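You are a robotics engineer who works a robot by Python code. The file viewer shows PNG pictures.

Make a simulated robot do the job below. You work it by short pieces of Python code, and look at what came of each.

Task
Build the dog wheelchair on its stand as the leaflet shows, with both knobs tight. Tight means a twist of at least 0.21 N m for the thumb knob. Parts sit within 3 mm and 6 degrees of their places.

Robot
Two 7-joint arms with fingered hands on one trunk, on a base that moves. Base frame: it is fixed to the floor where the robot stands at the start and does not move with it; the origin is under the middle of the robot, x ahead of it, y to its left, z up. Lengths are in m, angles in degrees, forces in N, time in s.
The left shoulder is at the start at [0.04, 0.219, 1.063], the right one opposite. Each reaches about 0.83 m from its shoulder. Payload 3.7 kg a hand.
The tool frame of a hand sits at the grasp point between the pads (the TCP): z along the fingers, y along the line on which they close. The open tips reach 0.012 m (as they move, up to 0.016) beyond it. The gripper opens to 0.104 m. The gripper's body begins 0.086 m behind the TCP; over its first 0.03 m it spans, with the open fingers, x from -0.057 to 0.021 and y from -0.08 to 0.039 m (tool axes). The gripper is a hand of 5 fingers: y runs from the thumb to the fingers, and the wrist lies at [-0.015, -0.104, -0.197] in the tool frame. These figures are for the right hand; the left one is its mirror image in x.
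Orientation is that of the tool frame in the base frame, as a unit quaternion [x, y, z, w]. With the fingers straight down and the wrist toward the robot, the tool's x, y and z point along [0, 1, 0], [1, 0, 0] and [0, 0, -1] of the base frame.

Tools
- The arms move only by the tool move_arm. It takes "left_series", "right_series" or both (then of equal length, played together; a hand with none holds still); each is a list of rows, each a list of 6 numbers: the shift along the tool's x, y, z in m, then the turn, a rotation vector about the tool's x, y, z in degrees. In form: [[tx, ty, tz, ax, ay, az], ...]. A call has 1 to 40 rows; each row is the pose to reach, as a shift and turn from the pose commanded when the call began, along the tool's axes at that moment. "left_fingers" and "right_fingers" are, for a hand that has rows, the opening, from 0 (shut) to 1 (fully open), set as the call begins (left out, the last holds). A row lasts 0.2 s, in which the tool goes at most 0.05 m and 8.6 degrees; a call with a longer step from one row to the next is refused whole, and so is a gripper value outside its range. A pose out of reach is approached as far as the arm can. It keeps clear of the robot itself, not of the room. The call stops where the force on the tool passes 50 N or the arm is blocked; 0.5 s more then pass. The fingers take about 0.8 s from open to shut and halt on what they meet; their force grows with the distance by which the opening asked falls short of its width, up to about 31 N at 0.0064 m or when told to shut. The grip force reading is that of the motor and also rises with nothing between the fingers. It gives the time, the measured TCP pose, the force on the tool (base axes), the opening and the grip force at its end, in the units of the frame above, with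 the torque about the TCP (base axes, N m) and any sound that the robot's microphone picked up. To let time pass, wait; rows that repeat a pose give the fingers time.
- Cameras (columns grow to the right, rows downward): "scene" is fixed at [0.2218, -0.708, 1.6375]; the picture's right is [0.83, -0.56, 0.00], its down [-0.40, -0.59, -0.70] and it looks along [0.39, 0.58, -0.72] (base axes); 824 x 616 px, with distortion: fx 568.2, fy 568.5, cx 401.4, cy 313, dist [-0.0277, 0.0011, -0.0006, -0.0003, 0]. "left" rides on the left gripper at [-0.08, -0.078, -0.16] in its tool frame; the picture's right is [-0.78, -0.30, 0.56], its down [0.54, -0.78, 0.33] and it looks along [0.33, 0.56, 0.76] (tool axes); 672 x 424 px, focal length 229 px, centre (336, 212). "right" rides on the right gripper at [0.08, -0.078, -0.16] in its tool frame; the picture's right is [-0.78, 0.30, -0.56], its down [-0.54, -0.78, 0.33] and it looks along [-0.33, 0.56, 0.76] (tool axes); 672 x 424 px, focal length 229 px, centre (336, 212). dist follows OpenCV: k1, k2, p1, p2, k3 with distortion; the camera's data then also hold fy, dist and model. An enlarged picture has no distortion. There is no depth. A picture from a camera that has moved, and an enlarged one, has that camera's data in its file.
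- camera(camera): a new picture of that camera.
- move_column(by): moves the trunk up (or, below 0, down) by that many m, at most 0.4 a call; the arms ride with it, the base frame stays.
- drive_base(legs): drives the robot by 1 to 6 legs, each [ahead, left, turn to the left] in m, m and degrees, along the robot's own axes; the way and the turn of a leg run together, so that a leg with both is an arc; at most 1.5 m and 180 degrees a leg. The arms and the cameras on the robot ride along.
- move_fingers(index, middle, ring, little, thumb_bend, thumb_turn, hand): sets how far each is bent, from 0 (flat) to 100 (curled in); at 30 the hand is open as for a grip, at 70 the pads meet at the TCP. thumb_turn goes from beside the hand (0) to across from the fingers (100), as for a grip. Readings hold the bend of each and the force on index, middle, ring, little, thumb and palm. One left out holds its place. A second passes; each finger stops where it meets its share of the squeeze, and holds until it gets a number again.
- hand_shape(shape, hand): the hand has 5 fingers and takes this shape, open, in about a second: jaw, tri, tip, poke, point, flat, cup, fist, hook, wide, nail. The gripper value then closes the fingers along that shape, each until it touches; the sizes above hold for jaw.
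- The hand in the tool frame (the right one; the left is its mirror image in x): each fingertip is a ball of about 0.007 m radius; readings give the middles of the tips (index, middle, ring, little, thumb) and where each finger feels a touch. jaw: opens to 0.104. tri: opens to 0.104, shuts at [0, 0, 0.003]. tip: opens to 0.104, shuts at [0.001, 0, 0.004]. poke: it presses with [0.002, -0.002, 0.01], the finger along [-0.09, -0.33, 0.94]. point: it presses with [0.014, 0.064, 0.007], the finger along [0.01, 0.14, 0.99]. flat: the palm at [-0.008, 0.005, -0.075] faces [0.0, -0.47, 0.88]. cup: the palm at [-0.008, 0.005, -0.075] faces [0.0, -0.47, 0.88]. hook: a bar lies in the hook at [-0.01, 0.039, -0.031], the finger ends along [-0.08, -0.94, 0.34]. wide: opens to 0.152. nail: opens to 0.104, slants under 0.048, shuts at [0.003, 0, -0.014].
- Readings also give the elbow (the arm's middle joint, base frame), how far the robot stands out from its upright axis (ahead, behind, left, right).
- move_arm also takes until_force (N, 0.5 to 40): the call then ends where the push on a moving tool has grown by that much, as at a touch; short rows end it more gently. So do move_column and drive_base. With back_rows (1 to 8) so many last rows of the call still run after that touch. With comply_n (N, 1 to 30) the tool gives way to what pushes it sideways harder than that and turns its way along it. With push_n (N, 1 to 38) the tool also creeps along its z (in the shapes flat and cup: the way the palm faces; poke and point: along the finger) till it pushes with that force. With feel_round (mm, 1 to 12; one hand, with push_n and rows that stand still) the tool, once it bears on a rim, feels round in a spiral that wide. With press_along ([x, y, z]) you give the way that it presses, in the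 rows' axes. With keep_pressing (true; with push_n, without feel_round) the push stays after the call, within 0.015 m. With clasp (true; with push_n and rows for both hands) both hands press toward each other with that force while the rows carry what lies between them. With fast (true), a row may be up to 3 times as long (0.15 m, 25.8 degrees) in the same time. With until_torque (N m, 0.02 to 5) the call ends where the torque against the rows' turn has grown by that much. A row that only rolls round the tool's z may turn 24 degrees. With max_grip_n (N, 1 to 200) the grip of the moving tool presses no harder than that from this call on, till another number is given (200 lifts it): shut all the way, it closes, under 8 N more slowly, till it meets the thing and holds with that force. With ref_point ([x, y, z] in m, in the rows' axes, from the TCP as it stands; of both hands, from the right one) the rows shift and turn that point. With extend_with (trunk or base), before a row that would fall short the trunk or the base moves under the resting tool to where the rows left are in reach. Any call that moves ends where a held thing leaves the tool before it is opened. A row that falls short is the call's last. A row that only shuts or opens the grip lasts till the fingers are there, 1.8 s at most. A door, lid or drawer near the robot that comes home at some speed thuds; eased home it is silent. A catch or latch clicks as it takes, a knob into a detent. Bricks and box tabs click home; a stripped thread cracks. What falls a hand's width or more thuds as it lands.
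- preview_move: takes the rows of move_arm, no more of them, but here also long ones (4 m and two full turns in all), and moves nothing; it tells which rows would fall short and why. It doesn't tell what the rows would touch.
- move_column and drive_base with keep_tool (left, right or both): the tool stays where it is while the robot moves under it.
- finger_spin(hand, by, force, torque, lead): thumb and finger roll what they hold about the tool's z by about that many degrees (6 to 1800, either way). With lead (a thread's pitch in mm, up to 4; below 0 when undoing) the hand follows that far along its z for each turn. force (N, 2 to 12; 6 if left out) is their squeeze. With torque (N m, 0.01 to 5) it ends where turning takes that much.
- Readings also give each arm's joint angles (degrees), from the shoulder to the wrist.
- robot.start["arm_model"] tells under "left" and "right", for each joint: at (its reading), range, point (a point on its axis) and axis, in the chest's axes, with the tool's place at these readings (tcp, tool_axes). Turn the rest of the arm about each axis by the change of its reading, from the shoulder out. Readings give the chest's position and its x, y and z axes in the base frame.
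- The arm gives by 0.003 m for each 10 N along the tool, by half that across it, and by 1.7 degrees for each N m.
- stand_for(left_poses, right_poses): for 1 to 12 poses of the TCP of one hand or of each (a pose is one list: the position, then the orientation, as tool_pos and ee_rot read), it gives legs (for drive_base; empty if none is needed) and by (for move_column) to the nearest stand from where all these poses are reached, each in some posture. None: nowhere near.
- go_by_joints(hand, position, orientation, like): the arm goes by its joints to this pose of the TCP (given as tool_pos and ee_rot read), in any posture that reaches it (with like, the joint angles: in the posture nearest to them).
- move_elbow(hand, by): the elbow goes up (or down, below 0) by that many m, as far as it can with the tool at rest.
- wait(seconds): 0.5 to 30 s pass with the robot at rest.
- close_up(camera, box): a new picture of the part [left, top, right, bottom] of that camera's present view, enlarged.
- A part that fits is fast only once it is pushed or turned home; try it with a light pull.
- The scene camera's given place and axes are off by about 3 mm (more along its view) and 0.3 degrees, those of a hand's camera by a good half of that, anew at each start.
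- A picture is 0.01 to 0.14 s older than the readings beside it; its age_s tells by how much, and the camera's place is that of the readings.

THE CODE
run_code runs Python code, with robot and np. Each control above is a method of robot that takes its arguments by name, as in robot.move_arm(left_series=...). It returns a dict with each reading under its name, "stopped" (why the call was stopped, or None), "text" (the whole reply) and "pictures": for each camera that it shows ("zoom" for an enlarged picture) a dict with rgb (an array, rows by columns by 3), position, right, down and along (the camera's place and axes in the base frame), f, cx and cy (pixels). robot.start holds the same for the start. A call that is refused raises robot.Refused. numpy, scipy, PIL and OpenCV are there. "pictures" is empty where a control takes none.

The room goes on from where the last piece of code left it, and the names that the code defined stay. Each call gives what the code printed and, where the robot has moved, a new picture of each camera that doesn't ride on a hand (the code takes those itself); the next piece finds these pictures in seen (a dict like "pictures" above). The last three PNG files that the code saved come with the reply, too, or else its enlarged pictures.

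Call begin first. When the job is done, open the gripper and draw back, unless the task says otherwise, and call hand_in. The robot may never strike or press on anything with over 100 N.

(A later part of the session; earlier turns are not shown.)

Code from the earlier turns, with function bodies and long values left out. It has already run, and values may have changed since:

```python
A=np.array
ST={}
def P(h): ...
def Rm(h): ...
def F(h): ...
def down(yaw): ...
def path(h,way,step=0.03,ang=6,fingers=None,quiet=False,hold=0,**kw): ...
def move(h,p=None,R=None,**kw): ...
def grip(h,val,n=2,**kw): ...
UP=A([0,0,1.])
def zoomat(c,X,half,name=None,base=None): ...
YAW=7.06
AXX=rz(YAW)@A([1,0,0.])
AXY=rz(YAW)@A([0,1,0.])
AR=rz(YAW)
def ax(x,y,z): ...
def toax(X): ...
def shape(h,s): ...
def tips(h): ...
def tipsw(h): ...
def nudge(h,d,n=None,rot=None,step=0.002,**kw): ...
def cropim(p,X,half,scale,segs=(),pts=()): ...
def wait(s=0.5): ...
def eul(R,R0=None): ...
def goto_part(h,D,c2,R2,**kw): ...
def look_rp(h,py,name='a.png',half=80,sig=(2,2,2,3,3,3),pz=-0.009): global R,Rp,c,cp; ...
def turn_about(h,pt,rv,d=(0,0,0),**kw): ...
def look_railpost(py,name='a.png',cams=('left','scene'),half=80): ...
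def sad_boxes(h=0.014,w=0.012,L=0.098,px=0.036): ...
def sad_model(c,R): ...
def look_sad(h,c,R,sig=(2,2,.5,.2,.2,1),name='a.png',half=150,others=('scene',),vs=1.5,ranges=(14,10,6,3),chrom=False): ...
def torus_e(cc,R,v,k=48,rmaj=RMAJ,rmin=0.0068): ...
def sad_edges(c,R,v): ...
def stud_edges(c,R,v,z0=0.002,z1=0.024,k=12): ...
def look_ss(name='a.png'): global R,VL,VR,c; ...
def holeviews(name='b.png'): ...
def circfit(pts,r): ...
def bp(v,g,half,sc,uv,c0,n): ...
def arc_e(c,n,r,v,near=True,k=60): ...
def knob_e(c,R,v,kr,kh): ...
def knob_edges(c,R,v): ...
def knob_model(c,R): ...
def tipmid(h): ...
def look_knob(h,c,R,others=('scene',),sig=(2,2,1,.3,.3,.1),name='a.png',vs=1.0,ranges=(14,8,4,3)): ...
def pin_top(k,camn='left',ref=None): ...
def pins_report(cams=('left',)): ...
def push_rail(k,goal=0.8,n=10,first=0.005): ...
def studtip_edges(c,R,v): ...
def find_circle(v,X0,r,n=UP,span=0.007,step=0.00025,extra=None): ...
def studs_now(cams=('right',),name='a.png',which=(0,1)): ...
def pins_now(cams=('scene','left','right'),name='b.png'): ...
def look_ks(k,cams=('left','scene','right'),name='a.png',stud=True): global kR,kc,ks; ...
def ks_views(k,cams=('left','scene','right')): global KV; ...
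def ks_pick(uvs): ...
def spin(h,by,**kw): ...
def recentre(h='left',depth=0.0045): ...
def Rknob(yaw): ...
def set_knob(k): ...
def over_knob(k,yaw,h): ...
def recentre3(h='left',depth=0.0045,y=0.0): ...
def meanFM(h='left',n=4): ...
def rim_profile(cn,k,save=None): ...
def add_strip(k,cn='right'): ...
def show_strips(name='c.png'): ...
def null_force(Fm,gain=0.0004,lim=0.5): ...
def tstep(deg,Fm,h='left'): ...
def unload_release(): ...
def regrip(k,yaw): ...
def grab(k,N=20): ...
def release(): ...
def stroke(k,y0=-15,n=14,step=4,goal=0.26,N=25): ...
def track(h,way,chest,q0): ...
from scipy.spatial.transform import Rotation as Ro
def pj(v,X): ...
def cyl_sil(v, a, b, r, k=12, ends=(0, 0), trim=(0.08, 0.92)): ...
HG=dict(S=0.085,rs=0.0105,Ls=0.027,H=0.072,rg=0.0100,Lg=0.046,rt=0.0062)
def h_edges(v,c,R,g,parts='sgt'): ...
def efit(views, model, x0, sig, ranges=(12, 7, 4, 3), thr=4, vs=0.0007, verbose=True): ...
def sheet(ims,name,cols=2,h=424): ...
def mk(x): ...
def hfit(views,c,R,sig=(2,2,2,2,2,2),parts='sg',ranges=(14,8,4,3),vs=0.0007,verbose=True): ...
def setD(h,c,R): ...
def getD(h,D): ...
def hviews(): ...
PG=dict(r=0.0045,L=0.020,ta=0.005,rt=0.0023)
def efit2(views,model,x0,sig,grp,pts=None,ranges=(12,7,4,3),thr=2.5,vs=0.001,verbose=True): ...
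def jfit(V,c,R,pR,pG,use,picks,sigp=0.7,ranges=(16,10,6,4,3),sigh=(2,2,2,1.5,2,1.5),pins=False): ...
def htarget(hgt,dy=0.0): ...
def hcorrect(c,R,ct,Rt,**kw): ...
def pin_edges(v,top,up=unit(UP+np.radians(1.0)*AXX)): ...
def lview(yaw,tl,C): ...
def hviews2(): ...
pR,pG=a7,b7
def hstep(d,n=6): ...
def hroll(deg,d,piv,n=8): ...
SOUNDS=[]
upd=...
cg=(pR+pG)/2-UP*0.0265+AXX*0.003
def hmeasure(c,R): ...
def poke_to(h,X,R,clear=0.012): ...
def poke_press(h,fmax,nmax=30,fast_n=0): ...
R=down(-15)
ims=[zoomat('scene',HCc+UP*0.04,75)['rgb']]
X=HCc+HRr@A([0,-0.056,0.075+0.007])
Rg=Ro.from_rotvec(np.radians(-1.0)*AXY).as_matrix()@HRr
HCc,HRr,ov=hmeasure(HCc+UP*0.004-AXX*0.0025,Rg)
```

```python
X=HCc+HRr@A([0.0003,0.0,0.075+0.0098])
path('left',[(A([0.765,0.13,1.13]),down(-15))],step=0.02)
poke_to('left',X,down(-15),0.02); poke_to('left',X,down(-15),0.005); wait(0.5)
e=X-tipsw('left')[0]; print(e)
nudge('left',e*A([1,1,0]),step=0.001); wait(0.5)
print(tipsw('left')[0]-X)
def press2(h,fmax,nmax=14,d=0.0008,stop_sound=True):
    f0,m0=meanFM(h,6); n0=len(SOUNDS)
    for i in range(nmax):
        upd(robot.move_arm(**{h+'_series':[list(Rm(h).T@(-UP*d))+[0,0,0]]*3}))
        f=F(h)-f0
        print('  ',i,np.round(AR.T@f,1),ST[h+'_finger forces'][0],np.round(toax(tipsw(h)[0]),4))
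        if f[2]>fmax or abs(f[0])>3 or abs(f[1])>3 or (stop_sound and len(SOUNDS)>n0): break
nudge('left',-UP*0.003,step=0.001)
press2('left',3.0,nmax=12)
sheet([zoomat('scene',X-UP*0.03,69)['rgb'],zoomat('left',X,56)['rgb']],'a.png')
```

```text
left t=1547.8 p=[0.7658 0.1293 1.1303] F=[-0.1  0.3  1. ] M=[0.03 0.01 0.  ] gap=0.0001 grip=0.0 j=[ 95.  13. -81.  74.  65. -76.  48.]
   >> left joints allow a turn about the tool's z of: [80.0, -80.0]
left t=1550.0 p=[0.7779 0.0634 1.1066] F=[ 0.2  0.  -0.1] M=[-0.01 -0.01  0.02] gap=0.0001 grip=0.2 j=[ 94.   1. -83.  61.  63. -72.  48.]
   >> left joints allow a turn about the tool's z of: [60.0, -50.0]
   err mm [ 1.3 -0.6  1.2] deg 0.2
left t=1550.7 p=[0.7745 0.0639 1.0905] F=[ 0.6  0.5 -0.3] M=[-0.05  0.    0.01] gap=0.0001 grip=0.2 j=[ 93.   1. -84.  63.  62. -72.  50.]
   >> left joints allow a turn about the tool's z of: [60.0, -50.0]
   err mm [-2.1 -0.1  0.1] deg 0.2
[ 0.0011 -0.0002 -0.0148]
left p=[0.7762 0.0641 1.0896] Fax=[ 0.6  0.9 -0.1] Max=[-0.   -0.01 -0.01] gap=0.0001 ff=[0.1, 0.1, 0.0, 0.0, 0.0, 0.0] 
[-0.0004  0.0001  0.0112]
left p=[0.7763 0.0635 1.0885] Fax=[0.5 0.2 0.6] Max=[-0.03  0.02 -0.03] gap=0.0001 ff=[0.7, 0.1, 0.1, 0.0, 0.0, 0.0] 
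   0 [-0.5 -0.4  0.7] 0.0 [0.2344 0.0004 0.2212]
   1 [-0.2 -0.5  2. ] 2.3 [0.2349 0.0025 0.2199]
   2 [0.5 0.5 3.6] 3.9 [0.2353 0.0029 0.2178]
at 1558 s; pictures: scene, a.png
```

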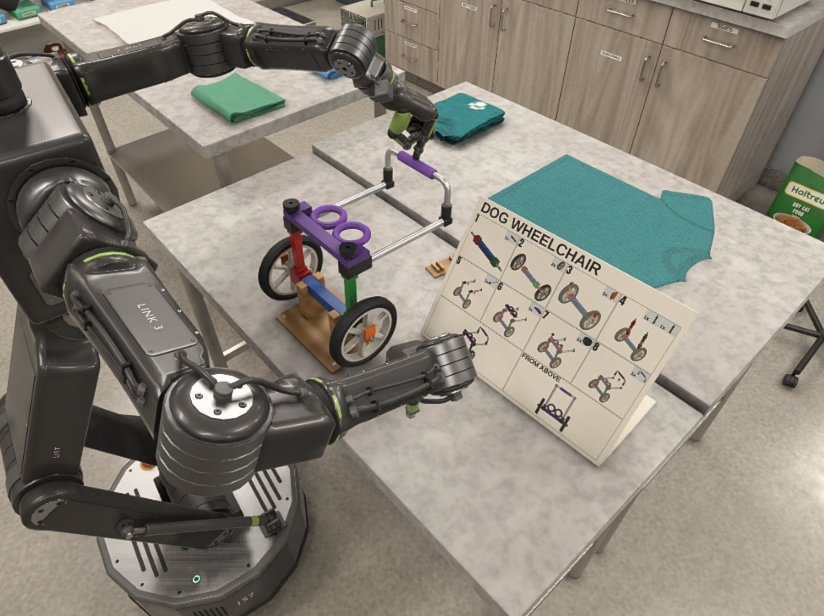

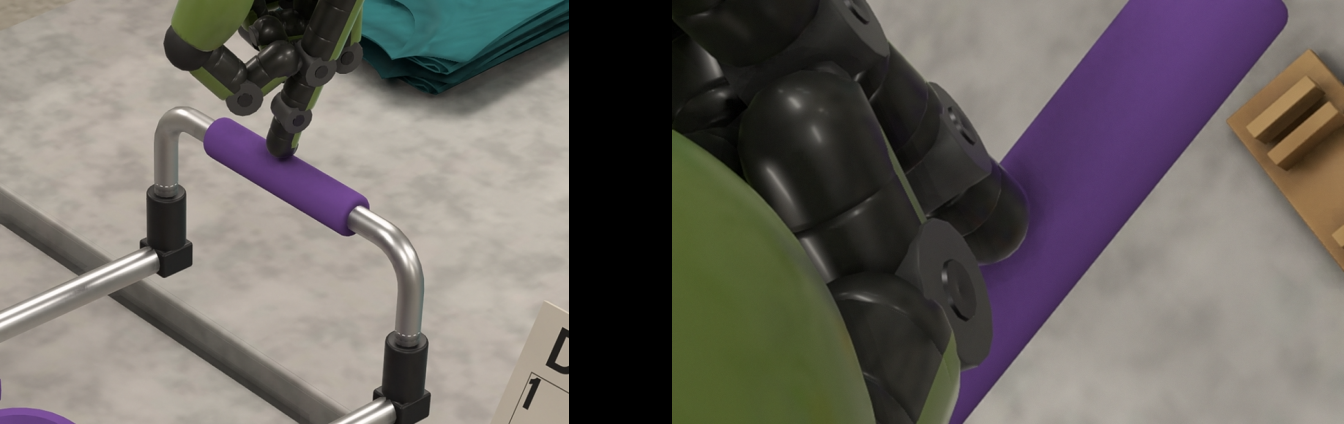

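```python
n0=len(SOUNDS)
for i in range(10):
    upd(robot.move_arm(left_series=[list(Rm('left').T@(-UP*0.0006))+[0,0,0]]*3))
    f=F('left'); print(i,np.round(AR.T@f,1),ST['left_finger forces'][0],np.round(toax(tipsw('left')[0]),4))
    if f[2]>9.5 or abs(f[0])>3.5 or abs(f[1])>3.5 or len(SOUNDS)>n0: break
wait(0.5)
print(F('left'),SOUNDS)
sheet([zoomat('scene',X-UP*0.03,69)['rgb'],zoomat('scene',ax(0,0,0.08),90)['rgb']],'a.png')
```

```text
0 [-0.3 -0.2  4.6] 4.3 [0.2366 0.0005 0.2189]
1 [0.5 0.8 4.6] 4.9 [0.2362 0.0006 0.219 ]
2 [0.3 0.5 5. ] 5.2 [0.2346 0.0022 0.2184]
3 [ 1.1 -1.6  4.3] 5.0 [0.233  0.0004 0.2194]
4 [ 0.9 -0.4  6.5] 6.2 [0.2353 0.0024 0.2191]
5 [0.5 0.  8. ] 8.3 [0.2369 0.0015 0.2188]
6 [ 2.6 -0.   6.7] 7.2 [0.2374 0.0001 0.2158]
7 [ 1.6 -1.2  6.1] 6.1 [ 0.2361 -0.0002  0.2157]
8 [ 2.9 -1.2  7.3] 7.7 [ 0.237  -0.0001  0.2156]
9 [ 2.7 -0.7  6.5] 7.6 [0.2369 0.     0.2152]
[4.  0.  7.2] [(1524.7, 'snap, snap')]
at 1568 s; pictures: scene, a.png
```

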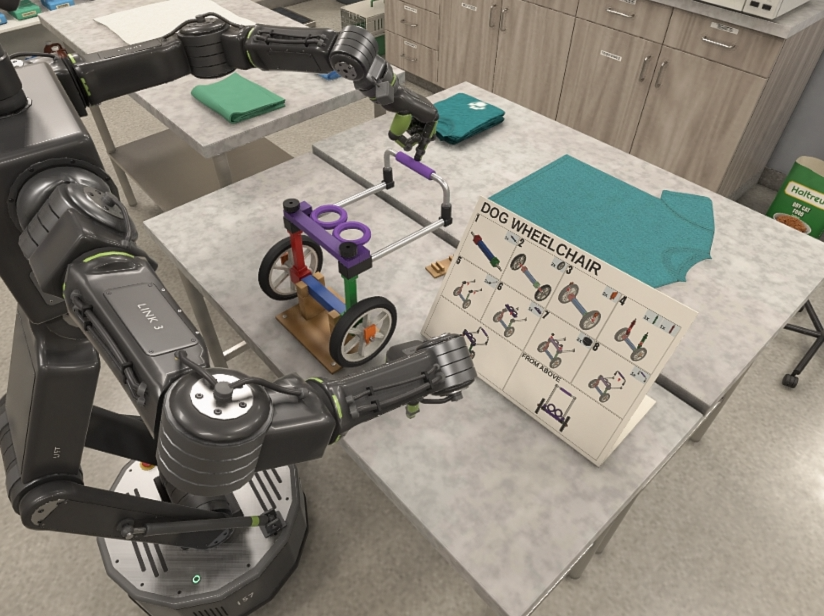

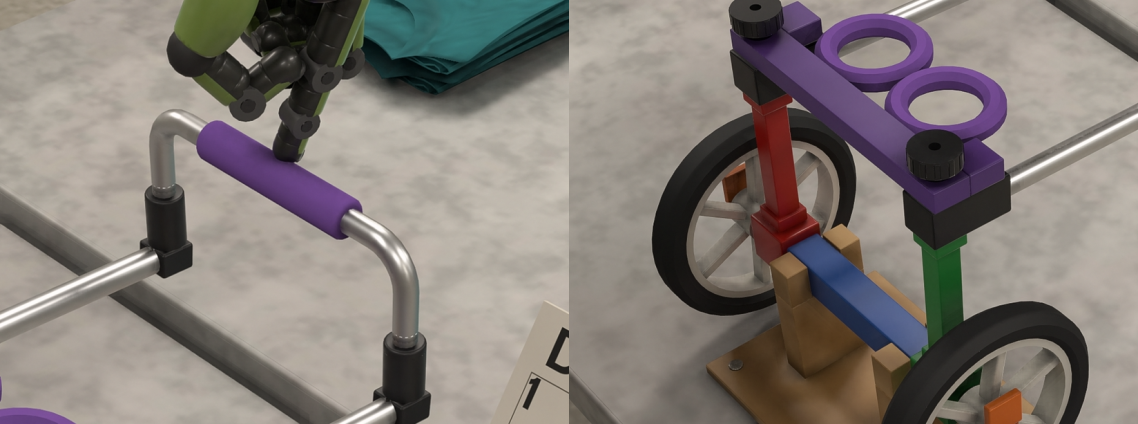

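```python
nudge('left',UP*0.006-AXX*0.001,step=0.001)
nudge('left',UP*0.035,step=0.006)
wait(0.5)
path('left',[(A([0.76,0.15,1.14]),down(-10))],step=0.02)
shape('left','tri')
grip('left',0.40,max_grip_n=6)
wait(0.5)
HCc,HRr,ov=hmeasure(HCc,HRr); sheet(ov,'a.png')
print(SOUNDS,tips('left'))
```

```text
left p=[0.7781 0.0645 1.0867] Fax=[ 3.  -0.4  1.8] Max=[ 0.02 -0.06  0.05] gap=0.0001 ff=[3.8, 0.1, 0.0, 0.0, 0.0, 0.0] 
left p=[0.7758 0.063  1.1202] Fax=[ 0.4 -0.5  0.3] Max=[ 0.    0.   -0.01] gap=0.0001 ff=[0.1, 0.1, 0.0, 0.1, 0.0, 0.1] 
left t=1573.5 p=[0.7585 0.1489 1.1418] F=[ 0.3 -0.5  0.1] M=[0.   0.   0.02] gap=0.0001 grip=0.0 j=[ 98.  15. -82.  78.  66. -79.  54.]
   >> left joints allow a turn about the tool's z of: [90.0, -80.0]
tri 0.0952 [[-0.0083, 0.0548, 0.0037], [0.0102, 0.0547, 0.0043], [0.0253, -0.0068, -0.0551], [0.0371, -0.0092, -0.0611], [0.0, -0.0558, 0.0022]]
left t=1576.2 p=[0.7583 0.1505 1.1413] F=[-0.2 -0.3  0. ] M=[ 0.01 -0.01  0.  ] gap=0.0429 grip=0.1 j=[ 98.  15. -82.  78.  66. -79.  54.]
   >> left joints allow a turn about the tool's z of: [90.0, -80.0]
fit pts [111, 103] med px [0.44, 0.45] cam shifts mm [-0.4  0.2 -0.3  0.5 -0.1  0.4]
handle [0.2333 0.0011 0.126 ] up [1.56 0.14] yaw -0.19
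[(1524.7, 'snap, snap')] [[-0.0097  0.028   0.0045]
 [ 0.0094  0.0283  0.0044]
 [ 0.0253 -0.0072 -0.0553]
 [ 0.0371 -0.0078 -0.0628]
 [-0.0014 -0.0288  0.0037]]
at 1577 s; pictures: scene, a.png
```

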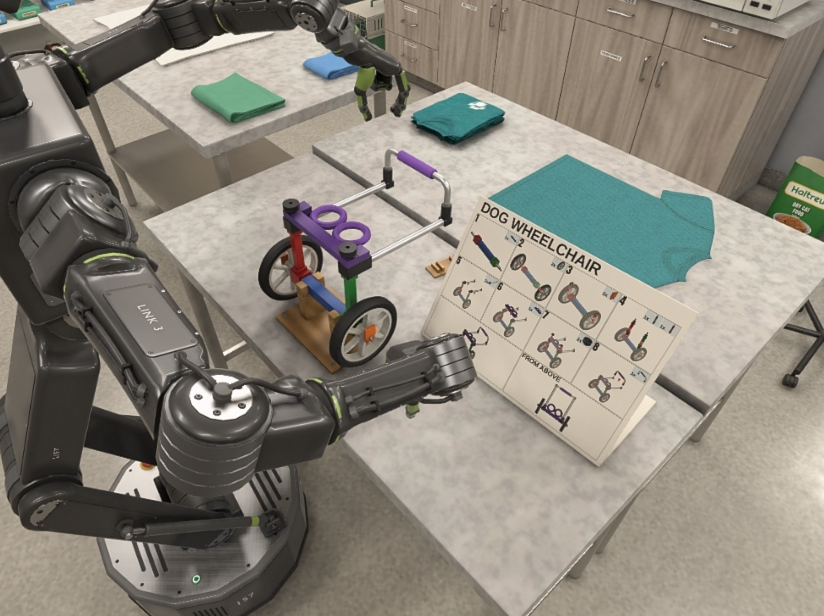

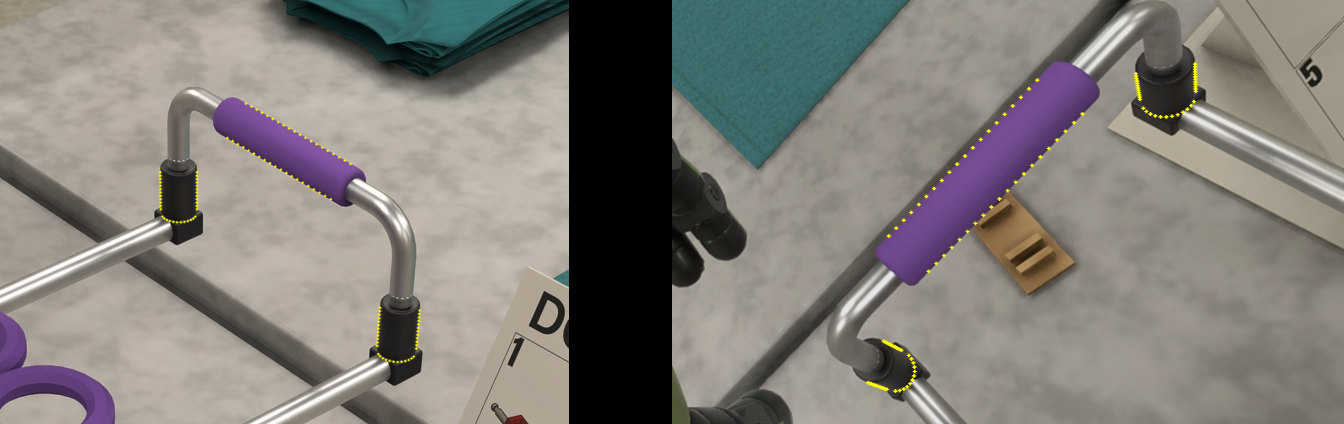

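```python
B=HCc+HRr[:,2]*0.075
Rh=down(YAW if YAW>1 else np.degrees(YAW))
print(eul(Rh))
move('left',B+UP*0.045,Rh,step=0.015)
move('left',B+UP*0.004+AXX*0.0003,Rh,step=0.006)
grip('left',0.27,max_grip_n=6)
tw=tipsw('left'); mid=(tw[0]+tw[1])/4+tw[4]/2; print('mid-B',np.round(AR.T@(mid-B)*1e3,1))
nudge('left',AXX*((B-mid)@AXX),step=0.001)
grip('left',0.0,n=4,max_grip_n=6)
print(meanFM('left',5),ST['left_finger forces'])
grip('left',0.0,n=3,max_grip_n=22)
print(meanFM('left',5),ST['left_finger forces'],ST.get('left_touch'))
zoomat('scene',B-UP*0.03,69,'a.png');
```

```text
[180.   0.  90.]
left t=1578.6 p=[0.7766 0.0606 1.1097] F=[ 0.1 -0.7 -0.3] M=[-0.02 -0.01 -0.03] gap=0.0429 grip=0.1 j=[ 96.  -6. -85.  55.  58. -84.  69.]
   >> left joints allow a turn about the tool's z of: [80.0, -30.0]
   err mm [ 0.1 -1.  -0.8] deg 0.41
left t=1580.5 p=[0.7778 0.0627 1.0696] F=[0.9 0.6 1.7] M=[-0.03  0.    0.  ] gap=0.0429 grip=0.1 j=[ 93.  -5. -88.  56.  57. -80.  72.]
   >> left joints allow a turn about the tool's z of: [90.0, -30.0]
   err mm [1.  1.1 0.1] deg 0.42
left t=1582.0 p=[0.7775 0.0624 1.0692] F=[-0.7  0.  -0.7] M=[0.02 0.   0.03] gap=0.0279 grip=0.0 j=[ 93.  -6. -88.  56.  57. -80.  72.]
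   >> left joints allow a turn about the tool's z of: [90.0, -30.0]
mid-B [1.5 0.4 1.3]
left p=[0.7762 0.0625 1.0705] Fax=[0.1 0.5 0.2] Max=[ 0.    0.02 -0.01] gap=0.029 ff=[0.1, 0.0, 0.1, 0.1, 0.0, 0.1] 
left t=1584.6 p=[0.7762 0.0627 1.07  ] F=[ 0.4 -0.2 -0.7] M=[-0.02 -0.02  0.03] gap=0.0151 grip=6.4 j=[ 93.  -5. -88.  57.  56. -80.  72.]
   >> left joints allow a turn about the tool's z of: [90.0, -30.0]
(array([ 0.24,  0.16, -0.14]), array([ 0.01 , -0.014,  0.01 ])) [3.7, 2.4, 0.1, 0.0, 5.8, 0.0]
left t=1587.1 p=[0.7751 0.0635 1.0691] F=[ 0.6 -0.3  0.5] M=[0.01 0.02 0.  ] gap=0.0131 grip=21.7 j=[ 93.  -5. -88.  57.  56. -80.  72.]
   >> left joints allow a turn about the tool's z of: [90.0, -30.0]
(array([ 0.06,  0.18, -0.38]), array([-0.004, -0.014,  0.034])) [12.0, 8.9, 0.0, 0.0, 20.4, 0.1] [[-0.0091, 0.0079, 0.0027], [0.0093, 0.0088, 0.0029], None, None, [-0.0004, -0.0111, 0.0018]]
at 1589 s; pictures: scene, a.png
```

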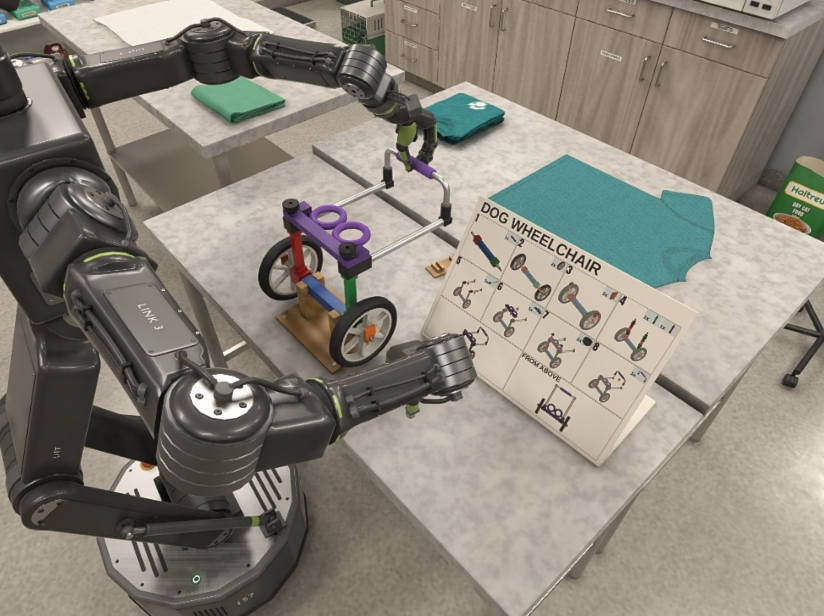

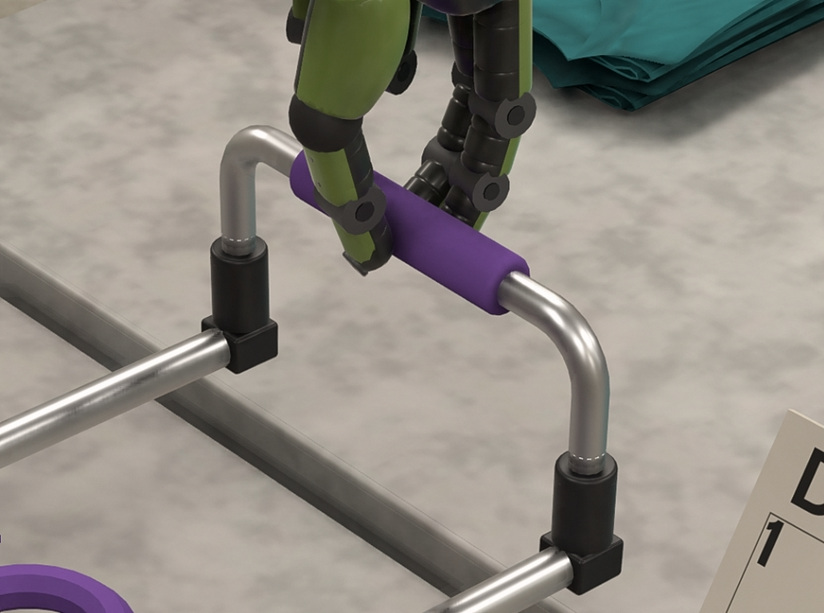

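```python
n0=len(SOUNDS); z0=P('left')[2]; steps=0
for i in range(14):
    f=F('left'); lat=np.clip(f*A([1,1,0])*0.00015,-0.0004,0.0004)
    upd(robot.move_arm(left_series=[list(Rm('left').T@(-UP*0.0009+lat))+[0,0,0]]*3)); steps+=1
    f=F('left'); print(i,np.round(AR.T@f,1),ST['left_finger forces'],round((P('left')[2]-z0)*1e3,1),ST['left_finger_gap'])
    if f[2]>12.5 or abs(f[0])>4 or abs(f[1])>3 or len(SOUNDS)>n0: break
wait(0.5)
print(F('left'),SOUNDS)
sheet([zoomat('scene',B-UP*0.03,69)['rgb'],zoomat('scene',ax(0,0,0.08),90)['rgb']],'a.png')
```

```text
0 [ 0.9 -0.1 -0.3] [12.1, 9.0, 0.1, 0.0, 20.4, 0.0] -0.4 0.0131
1 [ 1.6 -1.   0.5] [12.0, 8.9, 0.0, 0.1, 20.2, 0.0] -0.7 0.0131
2 [ 1.5 -0.1  1.8] [12.0, 8.9, 0.0, 0.0, 20.1, 0.0] -1.0 0.013
3 [1.1 0.1 3.7] [12.2, 9.0, 0.1, 0.0, 20.0, 0.0] -3.1 0.013
4 [ 1.3 -1.2  4.7] [12.2, 9.0, 0.0, 0.0, 20.0, 0.0] -3.4 0.013
5 [0.8 0.3 5.8] [12.2, 9.0, 0.0, 0.0, 19.9, 0.0] -2.3 0.013
6 [0.8 0.2 6.1] [12.2, 9.2, 0.0, 0.0, 20.2, 0.0] -2.6 0.013
7 [ 0.7 -0.5  6.7] [12.3, 9.2, 0.0, 0.0, 20.2, 0.0] -3.2 0.013
8 [1.3 0.3 7.3] [12.4, 9.5, 0.0, 0.0, 19.9, 0.0] -3.5 0.0131
9 [ 0.3 -0.4  7.8] [12.2, 9.2, 0.1, 0.0, 20.3, 0.0] -4.8 0.0132
10 [ 0.3  0.1 -0.5] [2.2, 0.0, 0.1, 0.1, 2.0, 0.0] -10.3 0.0067
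11 [ 0.4  0.6 -0.4] [4.0, 0.0, 0.1, 0.0, 3.6, 0.0] -10.2 0.0033
12 [ 0.4  1.1 -0.6] [6.4, 0.0, 2.9, 0.1, 6.4, 0.0] -11.2 0.002
   ** HEARD 1600.6 pop, pop
13 [-0.8  1.9 -0.2] [9.0, 0.0, 3.8, 0.0, 10.3, 0.0] -12.7 0.0
[-0.5  0.4 -0.2] [(1524.7, 'snap, snap'), (1600.6, 'pop, pop')]
at 1601 s; pictures: scene, a.png
```

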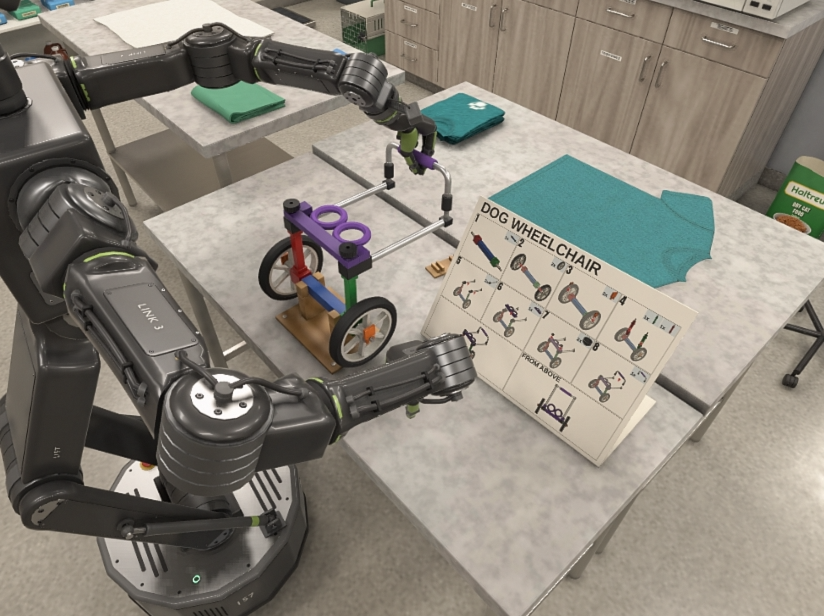

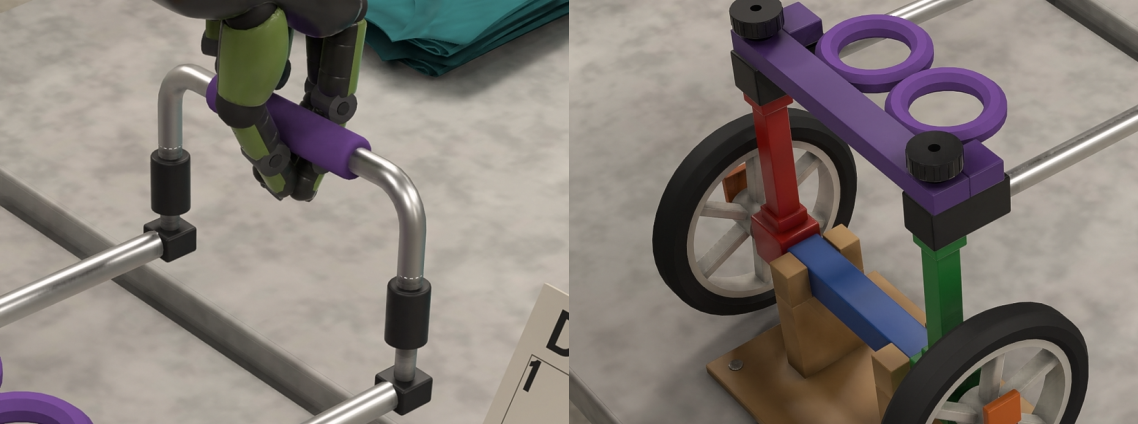

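```python
print(ST['left_finger forces'],ST.get('left_touch'),tips('left'),meanFM('left',6))
Rg=Ro.from_rotvec(np.radians(-2.2)*AXX).as_matrix()@HRr
cg=HCc+UP*0.011
vs_=[zoomat('scene',cg+UP*0.03,69),zoomat('left',pG,56),zoomat('right',pG,56),zoomat('right',pR,56)]
f=lambda x:(cg+x[:3]*1e-3,Ro.from_rotvec(np.radians(x[3:6])).as_matrix()@Rg)
parts=['s','R','R','L']
x,ov=efit2(vs_,lambda x,v,i:h_edges(v,*f(x),HG,parts=parts[i]),[0]*6,[2,2,3,2,2,1],[0,1,2,2],ranges=(16,12,8,5,3))
cc,RR=f(x); print(np.round(toax(cc+RR[:,1]*0.085),4),np.round(toax(cc-RR[:,1]*0.085),4),np.round(np.degrees(AR.T@RR[:,2])[:2],2))
sheet(ov,'a.png')
```

```text
[7.2, 0.1, 3.7, 0.0, 7.7, 0.0] [[-0.0089, 0.0106, -0.0217], None, [0.0286, 0.0036, -0.0375], None, [-0.0018, -0.0072, -0.0226]] [[-0.008   0.0052  0.0035]
 [ 0.0075 -0.0019 -0.0012]
 [ 0.0244 -0.0042 -0.0657]
 [ 0.0369 -0.0062 -0.0718]
 [-0.0019 -0.0021 -0.0007]] (array([-0.3333,  1.3833,  0.2333]), array([0.0567, 0.0283, 0.0333]))
fit pts [60, 28, 30, 33] med px [0.2, 0.61, 0.5, 0.04] cam shifts mm [-0.4  0.3 -0.5  0.4 -0.2  0.5 -0.1 -0.5  0.1]
[0.2366 0.0844 0.1355] [ 0.2292 -0.0854  0.1392] [1.67 1.18]
at 1604 s; pictures: scene, a.png
```

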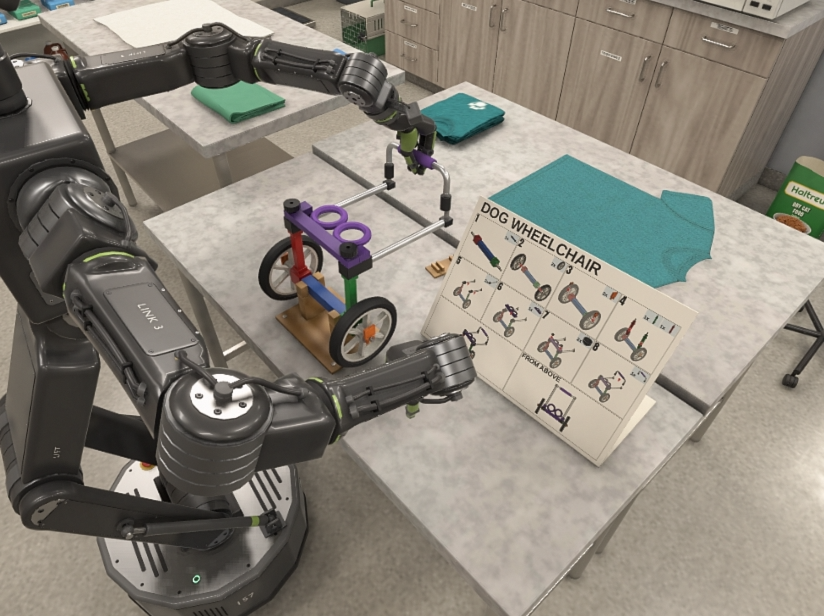

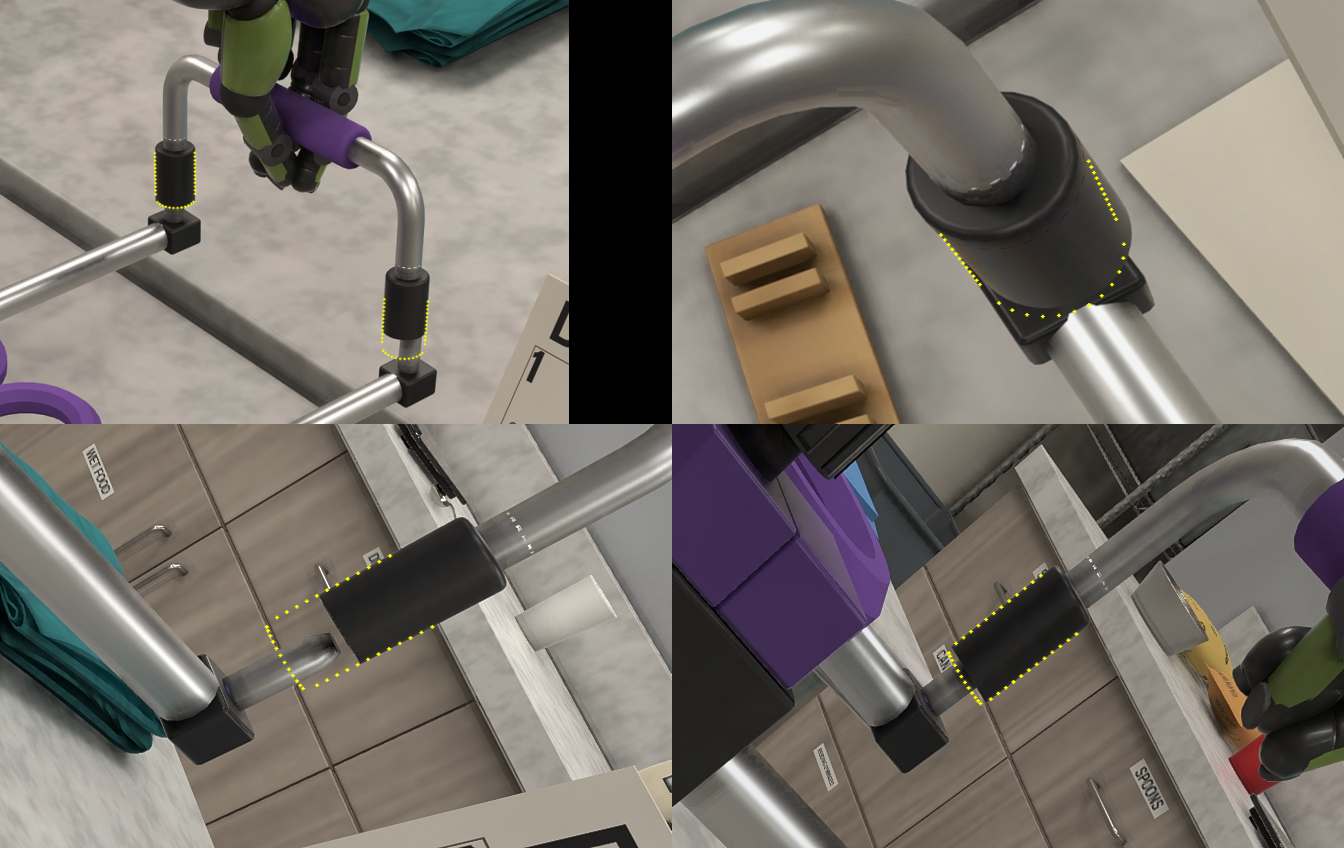

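```python
Rg=Ro.from_rotvec(np.radians(-3.6)*AXX).as_matrix()@RR; cg=cc+RR[:,1]*0.085-Rg[:,1]*0.085+UP*0.0005
x,ov=efit2(vs_,lambda x,v,i:h_edges(v,*f(x),HG,parts=parts[i]),[0]*6,[2,2,3,2,2,1],[0,1,2,2],ranges=(12,8,5,3))
cc,RR=f(x); print(np.round(toax(cc+RR[:,1]*0.085),4),np.round(toax(cc-RR[:,1]*0.085),4),np.round(np.degrees(AR.T@RR[:,2])[:2],2))
sheet(ov,'a.png')
sheet([cropim(vs_[2],cc-RR[:,1]*0.085-UP*0.01,80,4),cropim(zoomat('scene',pG,69),cc-RR[:,1]*0.085-UP*0.01,80,4)],'b.png',h=640)
```

```text
fit pts [72, 33, 36, 35] med px [0.06, 0.31, 0.17, 0.06] cam shifts mm [-0.2 -0.1 -0.5 -0.5 -0.   0.5  0.3 -0.3  0.1]
[0.2347 0.0828 0.1367] [ 0.2275 -0.0865  0.1503] [4.87 4.37]
at 1604 s; pictures: a.png, b.png
```

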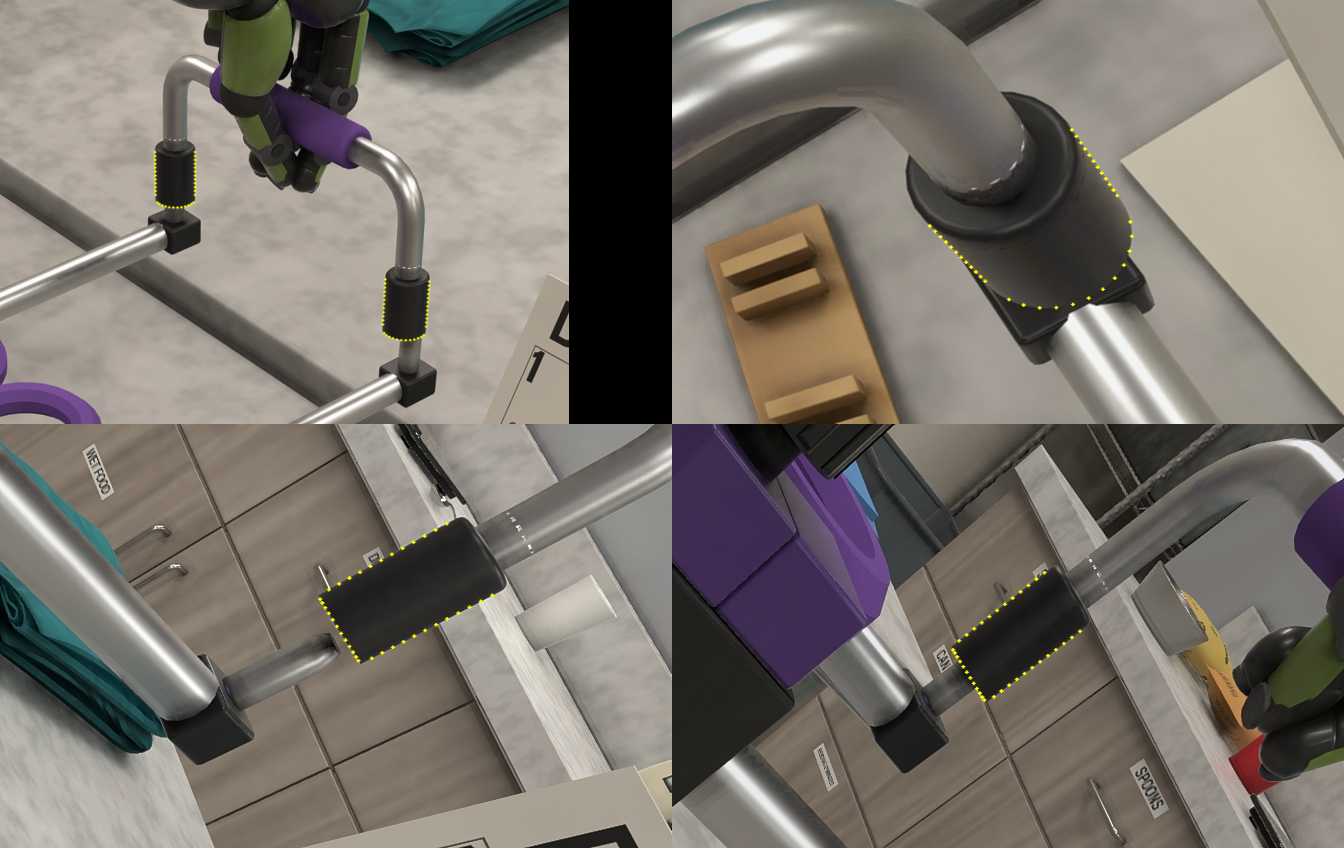

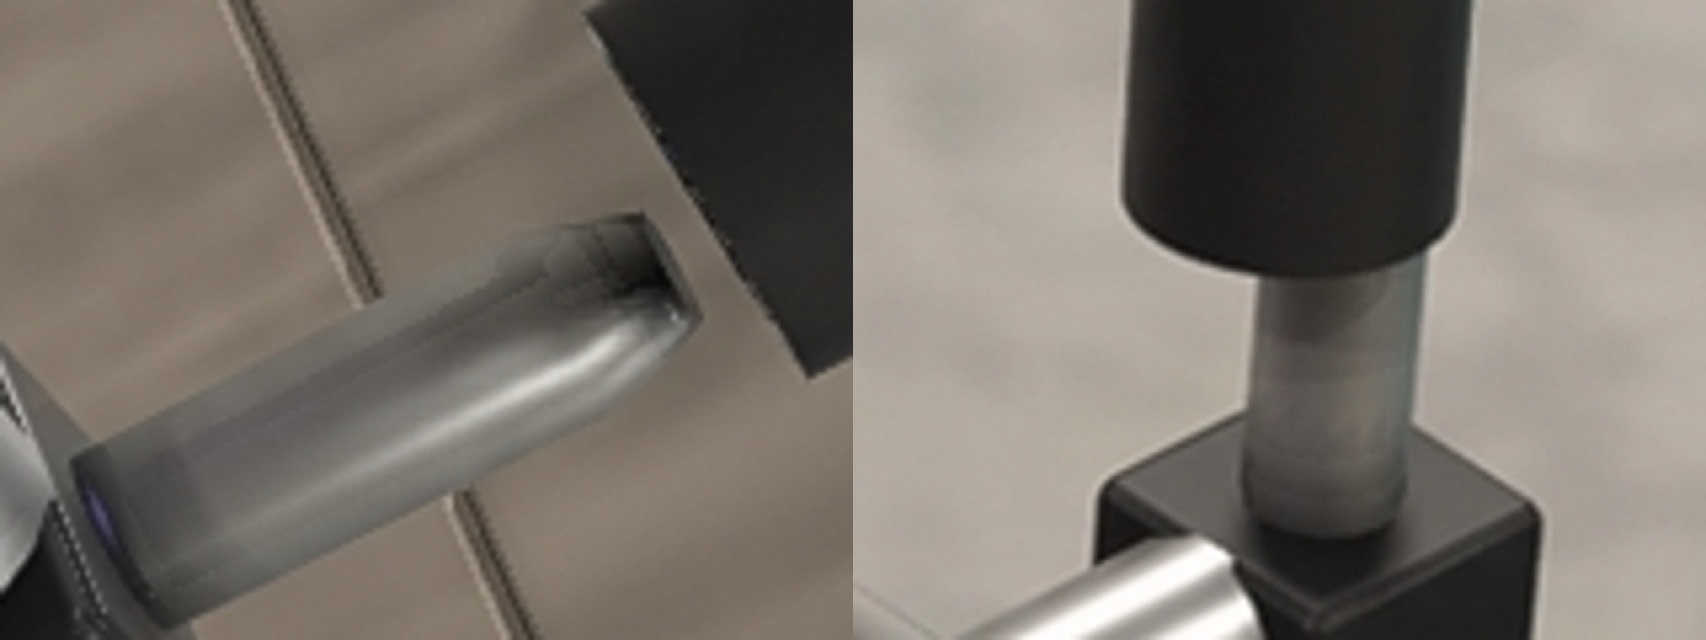

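```python
def lstep(rot,d,piv,n=4):
    dR=Ro.from_rotvec(np.radians(rot)).as_matrix()
    dd=piv+dR@(P('left')-piv)-P('left')+d
    nudge('left',dd,rot=A(rot),step=0.001)
    f,m=meanFM('left',n); print('    F',np.round(AR.T@f,2),'M',np.round(AR.T@m,3),ST['left_finger forces'])
    return f,m
def lmeas(c,R,pR_,pG_,ranges=(16,12,8,5,3),name='a.png'):
    V=dict(sG=zoomat('scene',(pR_+pG_)/2+UP*0.02,69),lG=zoomat('left',pG_,56),rG=zoomat('right',pG_,56),rR=zoomat('right',pR_,56))
    U=dict(sG=('s','RG'),lG=('R',''),rG=('R','G'),rR=('L','R'))
    out=jfit(V,c,R,pR_,pG_,U,[],sigp=0.5,ranges=ranges,pins=True,sigh=(2,2,3,2,2,1.5))
    sheet(out[-1],name); return out[:4]
PG.update(lo=0.021,hi=0.0165)
pR2=ax(0.2345,0.0835,0.147); pG2=ax(0.233,-0.0855,0.147)
DL=setD('left',cc,RR)
sR=cc+RR[:,1]*0.085
f_,m_=lstep(UP*1.9-AXY*2.5,AXY*0.0006+UP*0.0005,sR)
c,R=getD('left',DL)
cc,RR,pR2,pG2=lmeas(c,R,pR2,pG2)
```

```text
left p=[0.7778 0.0636 1.057 ] Fax=[-0.6  0.5 -0.1] Max=[ 0.11 -0.    0.01] gap=0.0 ff=[11.3, 0.3, 4.4, 0.0, 13.1, 0.0] 
    F [-0.46  1.19  0.1 ] M [0.083 0.02  0.035] [11.8, 0.3, 4.4, 0.0, 13.1, 0.0]
fit pts [110, 35, 56, 55] med px [0.24, 0.22, 0.24, 0.19] cam shifts mm [ 0.1 -0.2  0.4  0.1 -0.1  0.2 -0.3  0.2 -0.5]
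x [-1.14 -0.21  0.47 -0.55  0.54 -0.91  0.08  0.   -0.   -0.04 -0.02  0.    0.56 -0.24 -0.01]
socket-pin (ax mm) red [ -0.15  -0.77 -10.4 ] green [-2.77 -1.05  4.67] pin spacing 169.0
handle up in ax [2.87 5.  ] deg; pins [0.2351 0.0832 0.147 ] [ 0.2335 -0.0858  0.147 ]
at 1606 s; pictures: scene, a.png
```

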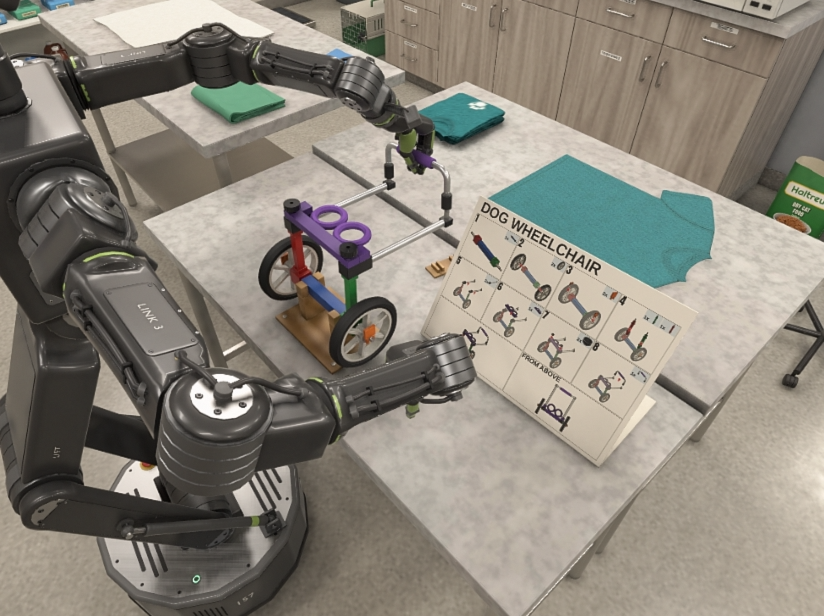

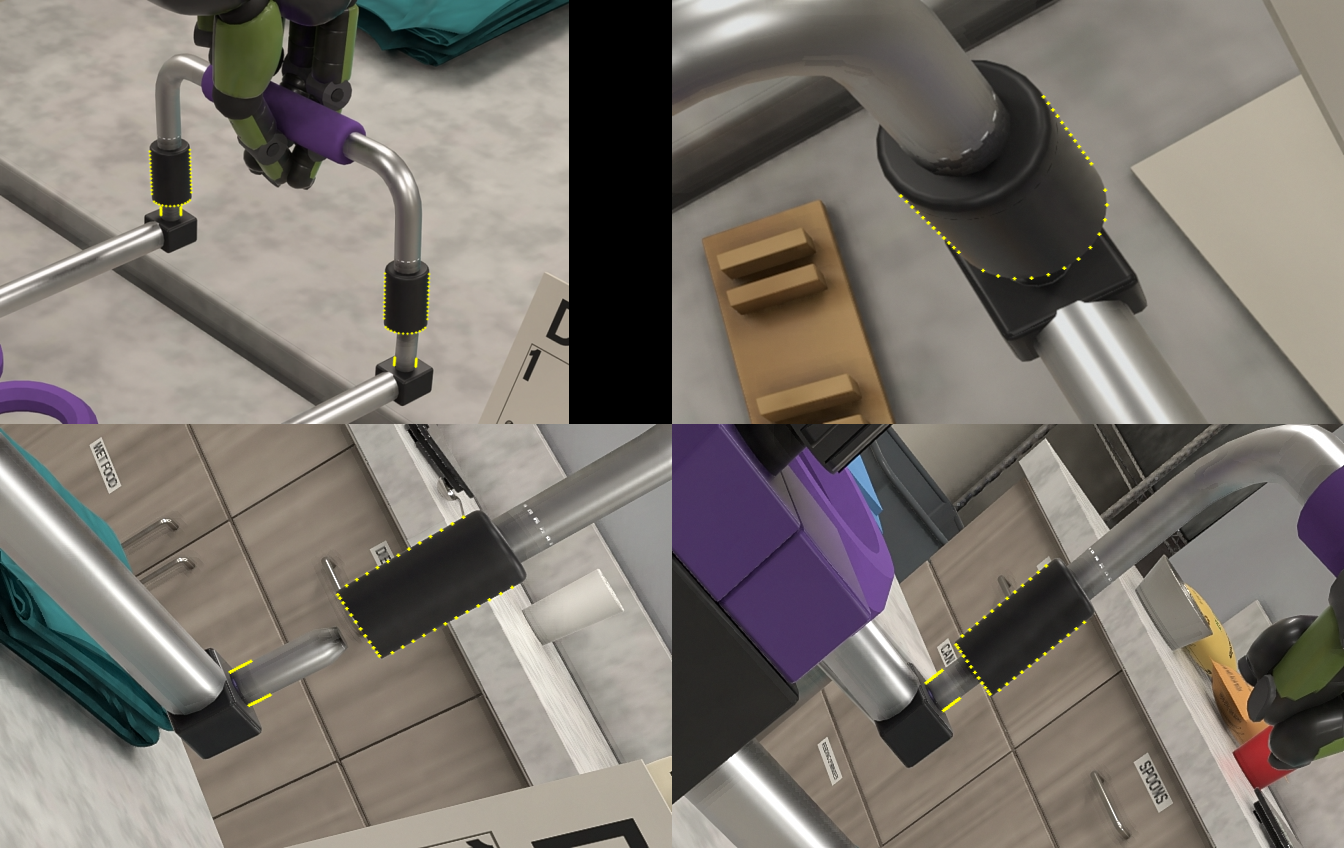

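```python
DL=setD('left',cc,RR); sR=cc+RR[:,1]*0.085
grip('left',0.0,n=3,max_grip_n=10)
f_,m_=lstep(UP*0.9-AXY*0.8+AXX*0.6,AXY*0.0012,sR)
c,R=getD('left',DL)
cc,RR,pR2,pG2=lmeas(c,R,pR2,pG2)
```

```text
left t=1607.4 p=[0.7778 0.0636 1.0569] F=[-0.2  1.7  0.9] M=[0.05 0.01 0.01] gap=0.0 grip=10.9 j=[ 92.  -5. -90.  59.  53. -80.  77.]
   >> left joints allow a turn about the tool's z of: [90.0, -30.0]
left p=[0.7779 0.0639 1.0572] Fax=[-0.3  0.1  0.6] Max=[ 0.02 -0.    0.01] gap=0.0 ff=[3.9, 0.0, 0.0, 0.0, 5.3, 0.0] 
    F [-0.22  0.23 -0.28] M [ 0.03  -0.021 -0.022] [4.2, 0.0, 0.0, 0.0, 5.4, 0.1]
fit pts [109, 36, 56, 56] med px [0.24, 0.18, 0.25, 0.13] cam shifts mm [ 0.6 -0.2  1.  -0.1 -0.1 -0.3 -0.5  0.3 -0.7]
x [ 0.47 -0.19  0.43 -0.07 -0.61  0.62 -0.07  0.09  0.    0.04 -0.08 -0.   -0.37  0.11  0.01]
socket-pin (ax mm) red [-0.29 -0.94 -9.39] green [ 0.91 -1.12  5.31] pin spacing 169.2
handle up in ax [1.15 4.95] deg; pins [0.2347 0.0834 0.147 ] [ 0.2332 -0.0858  0.147 ]
at 1610 s; pictures: scene, a.png
```

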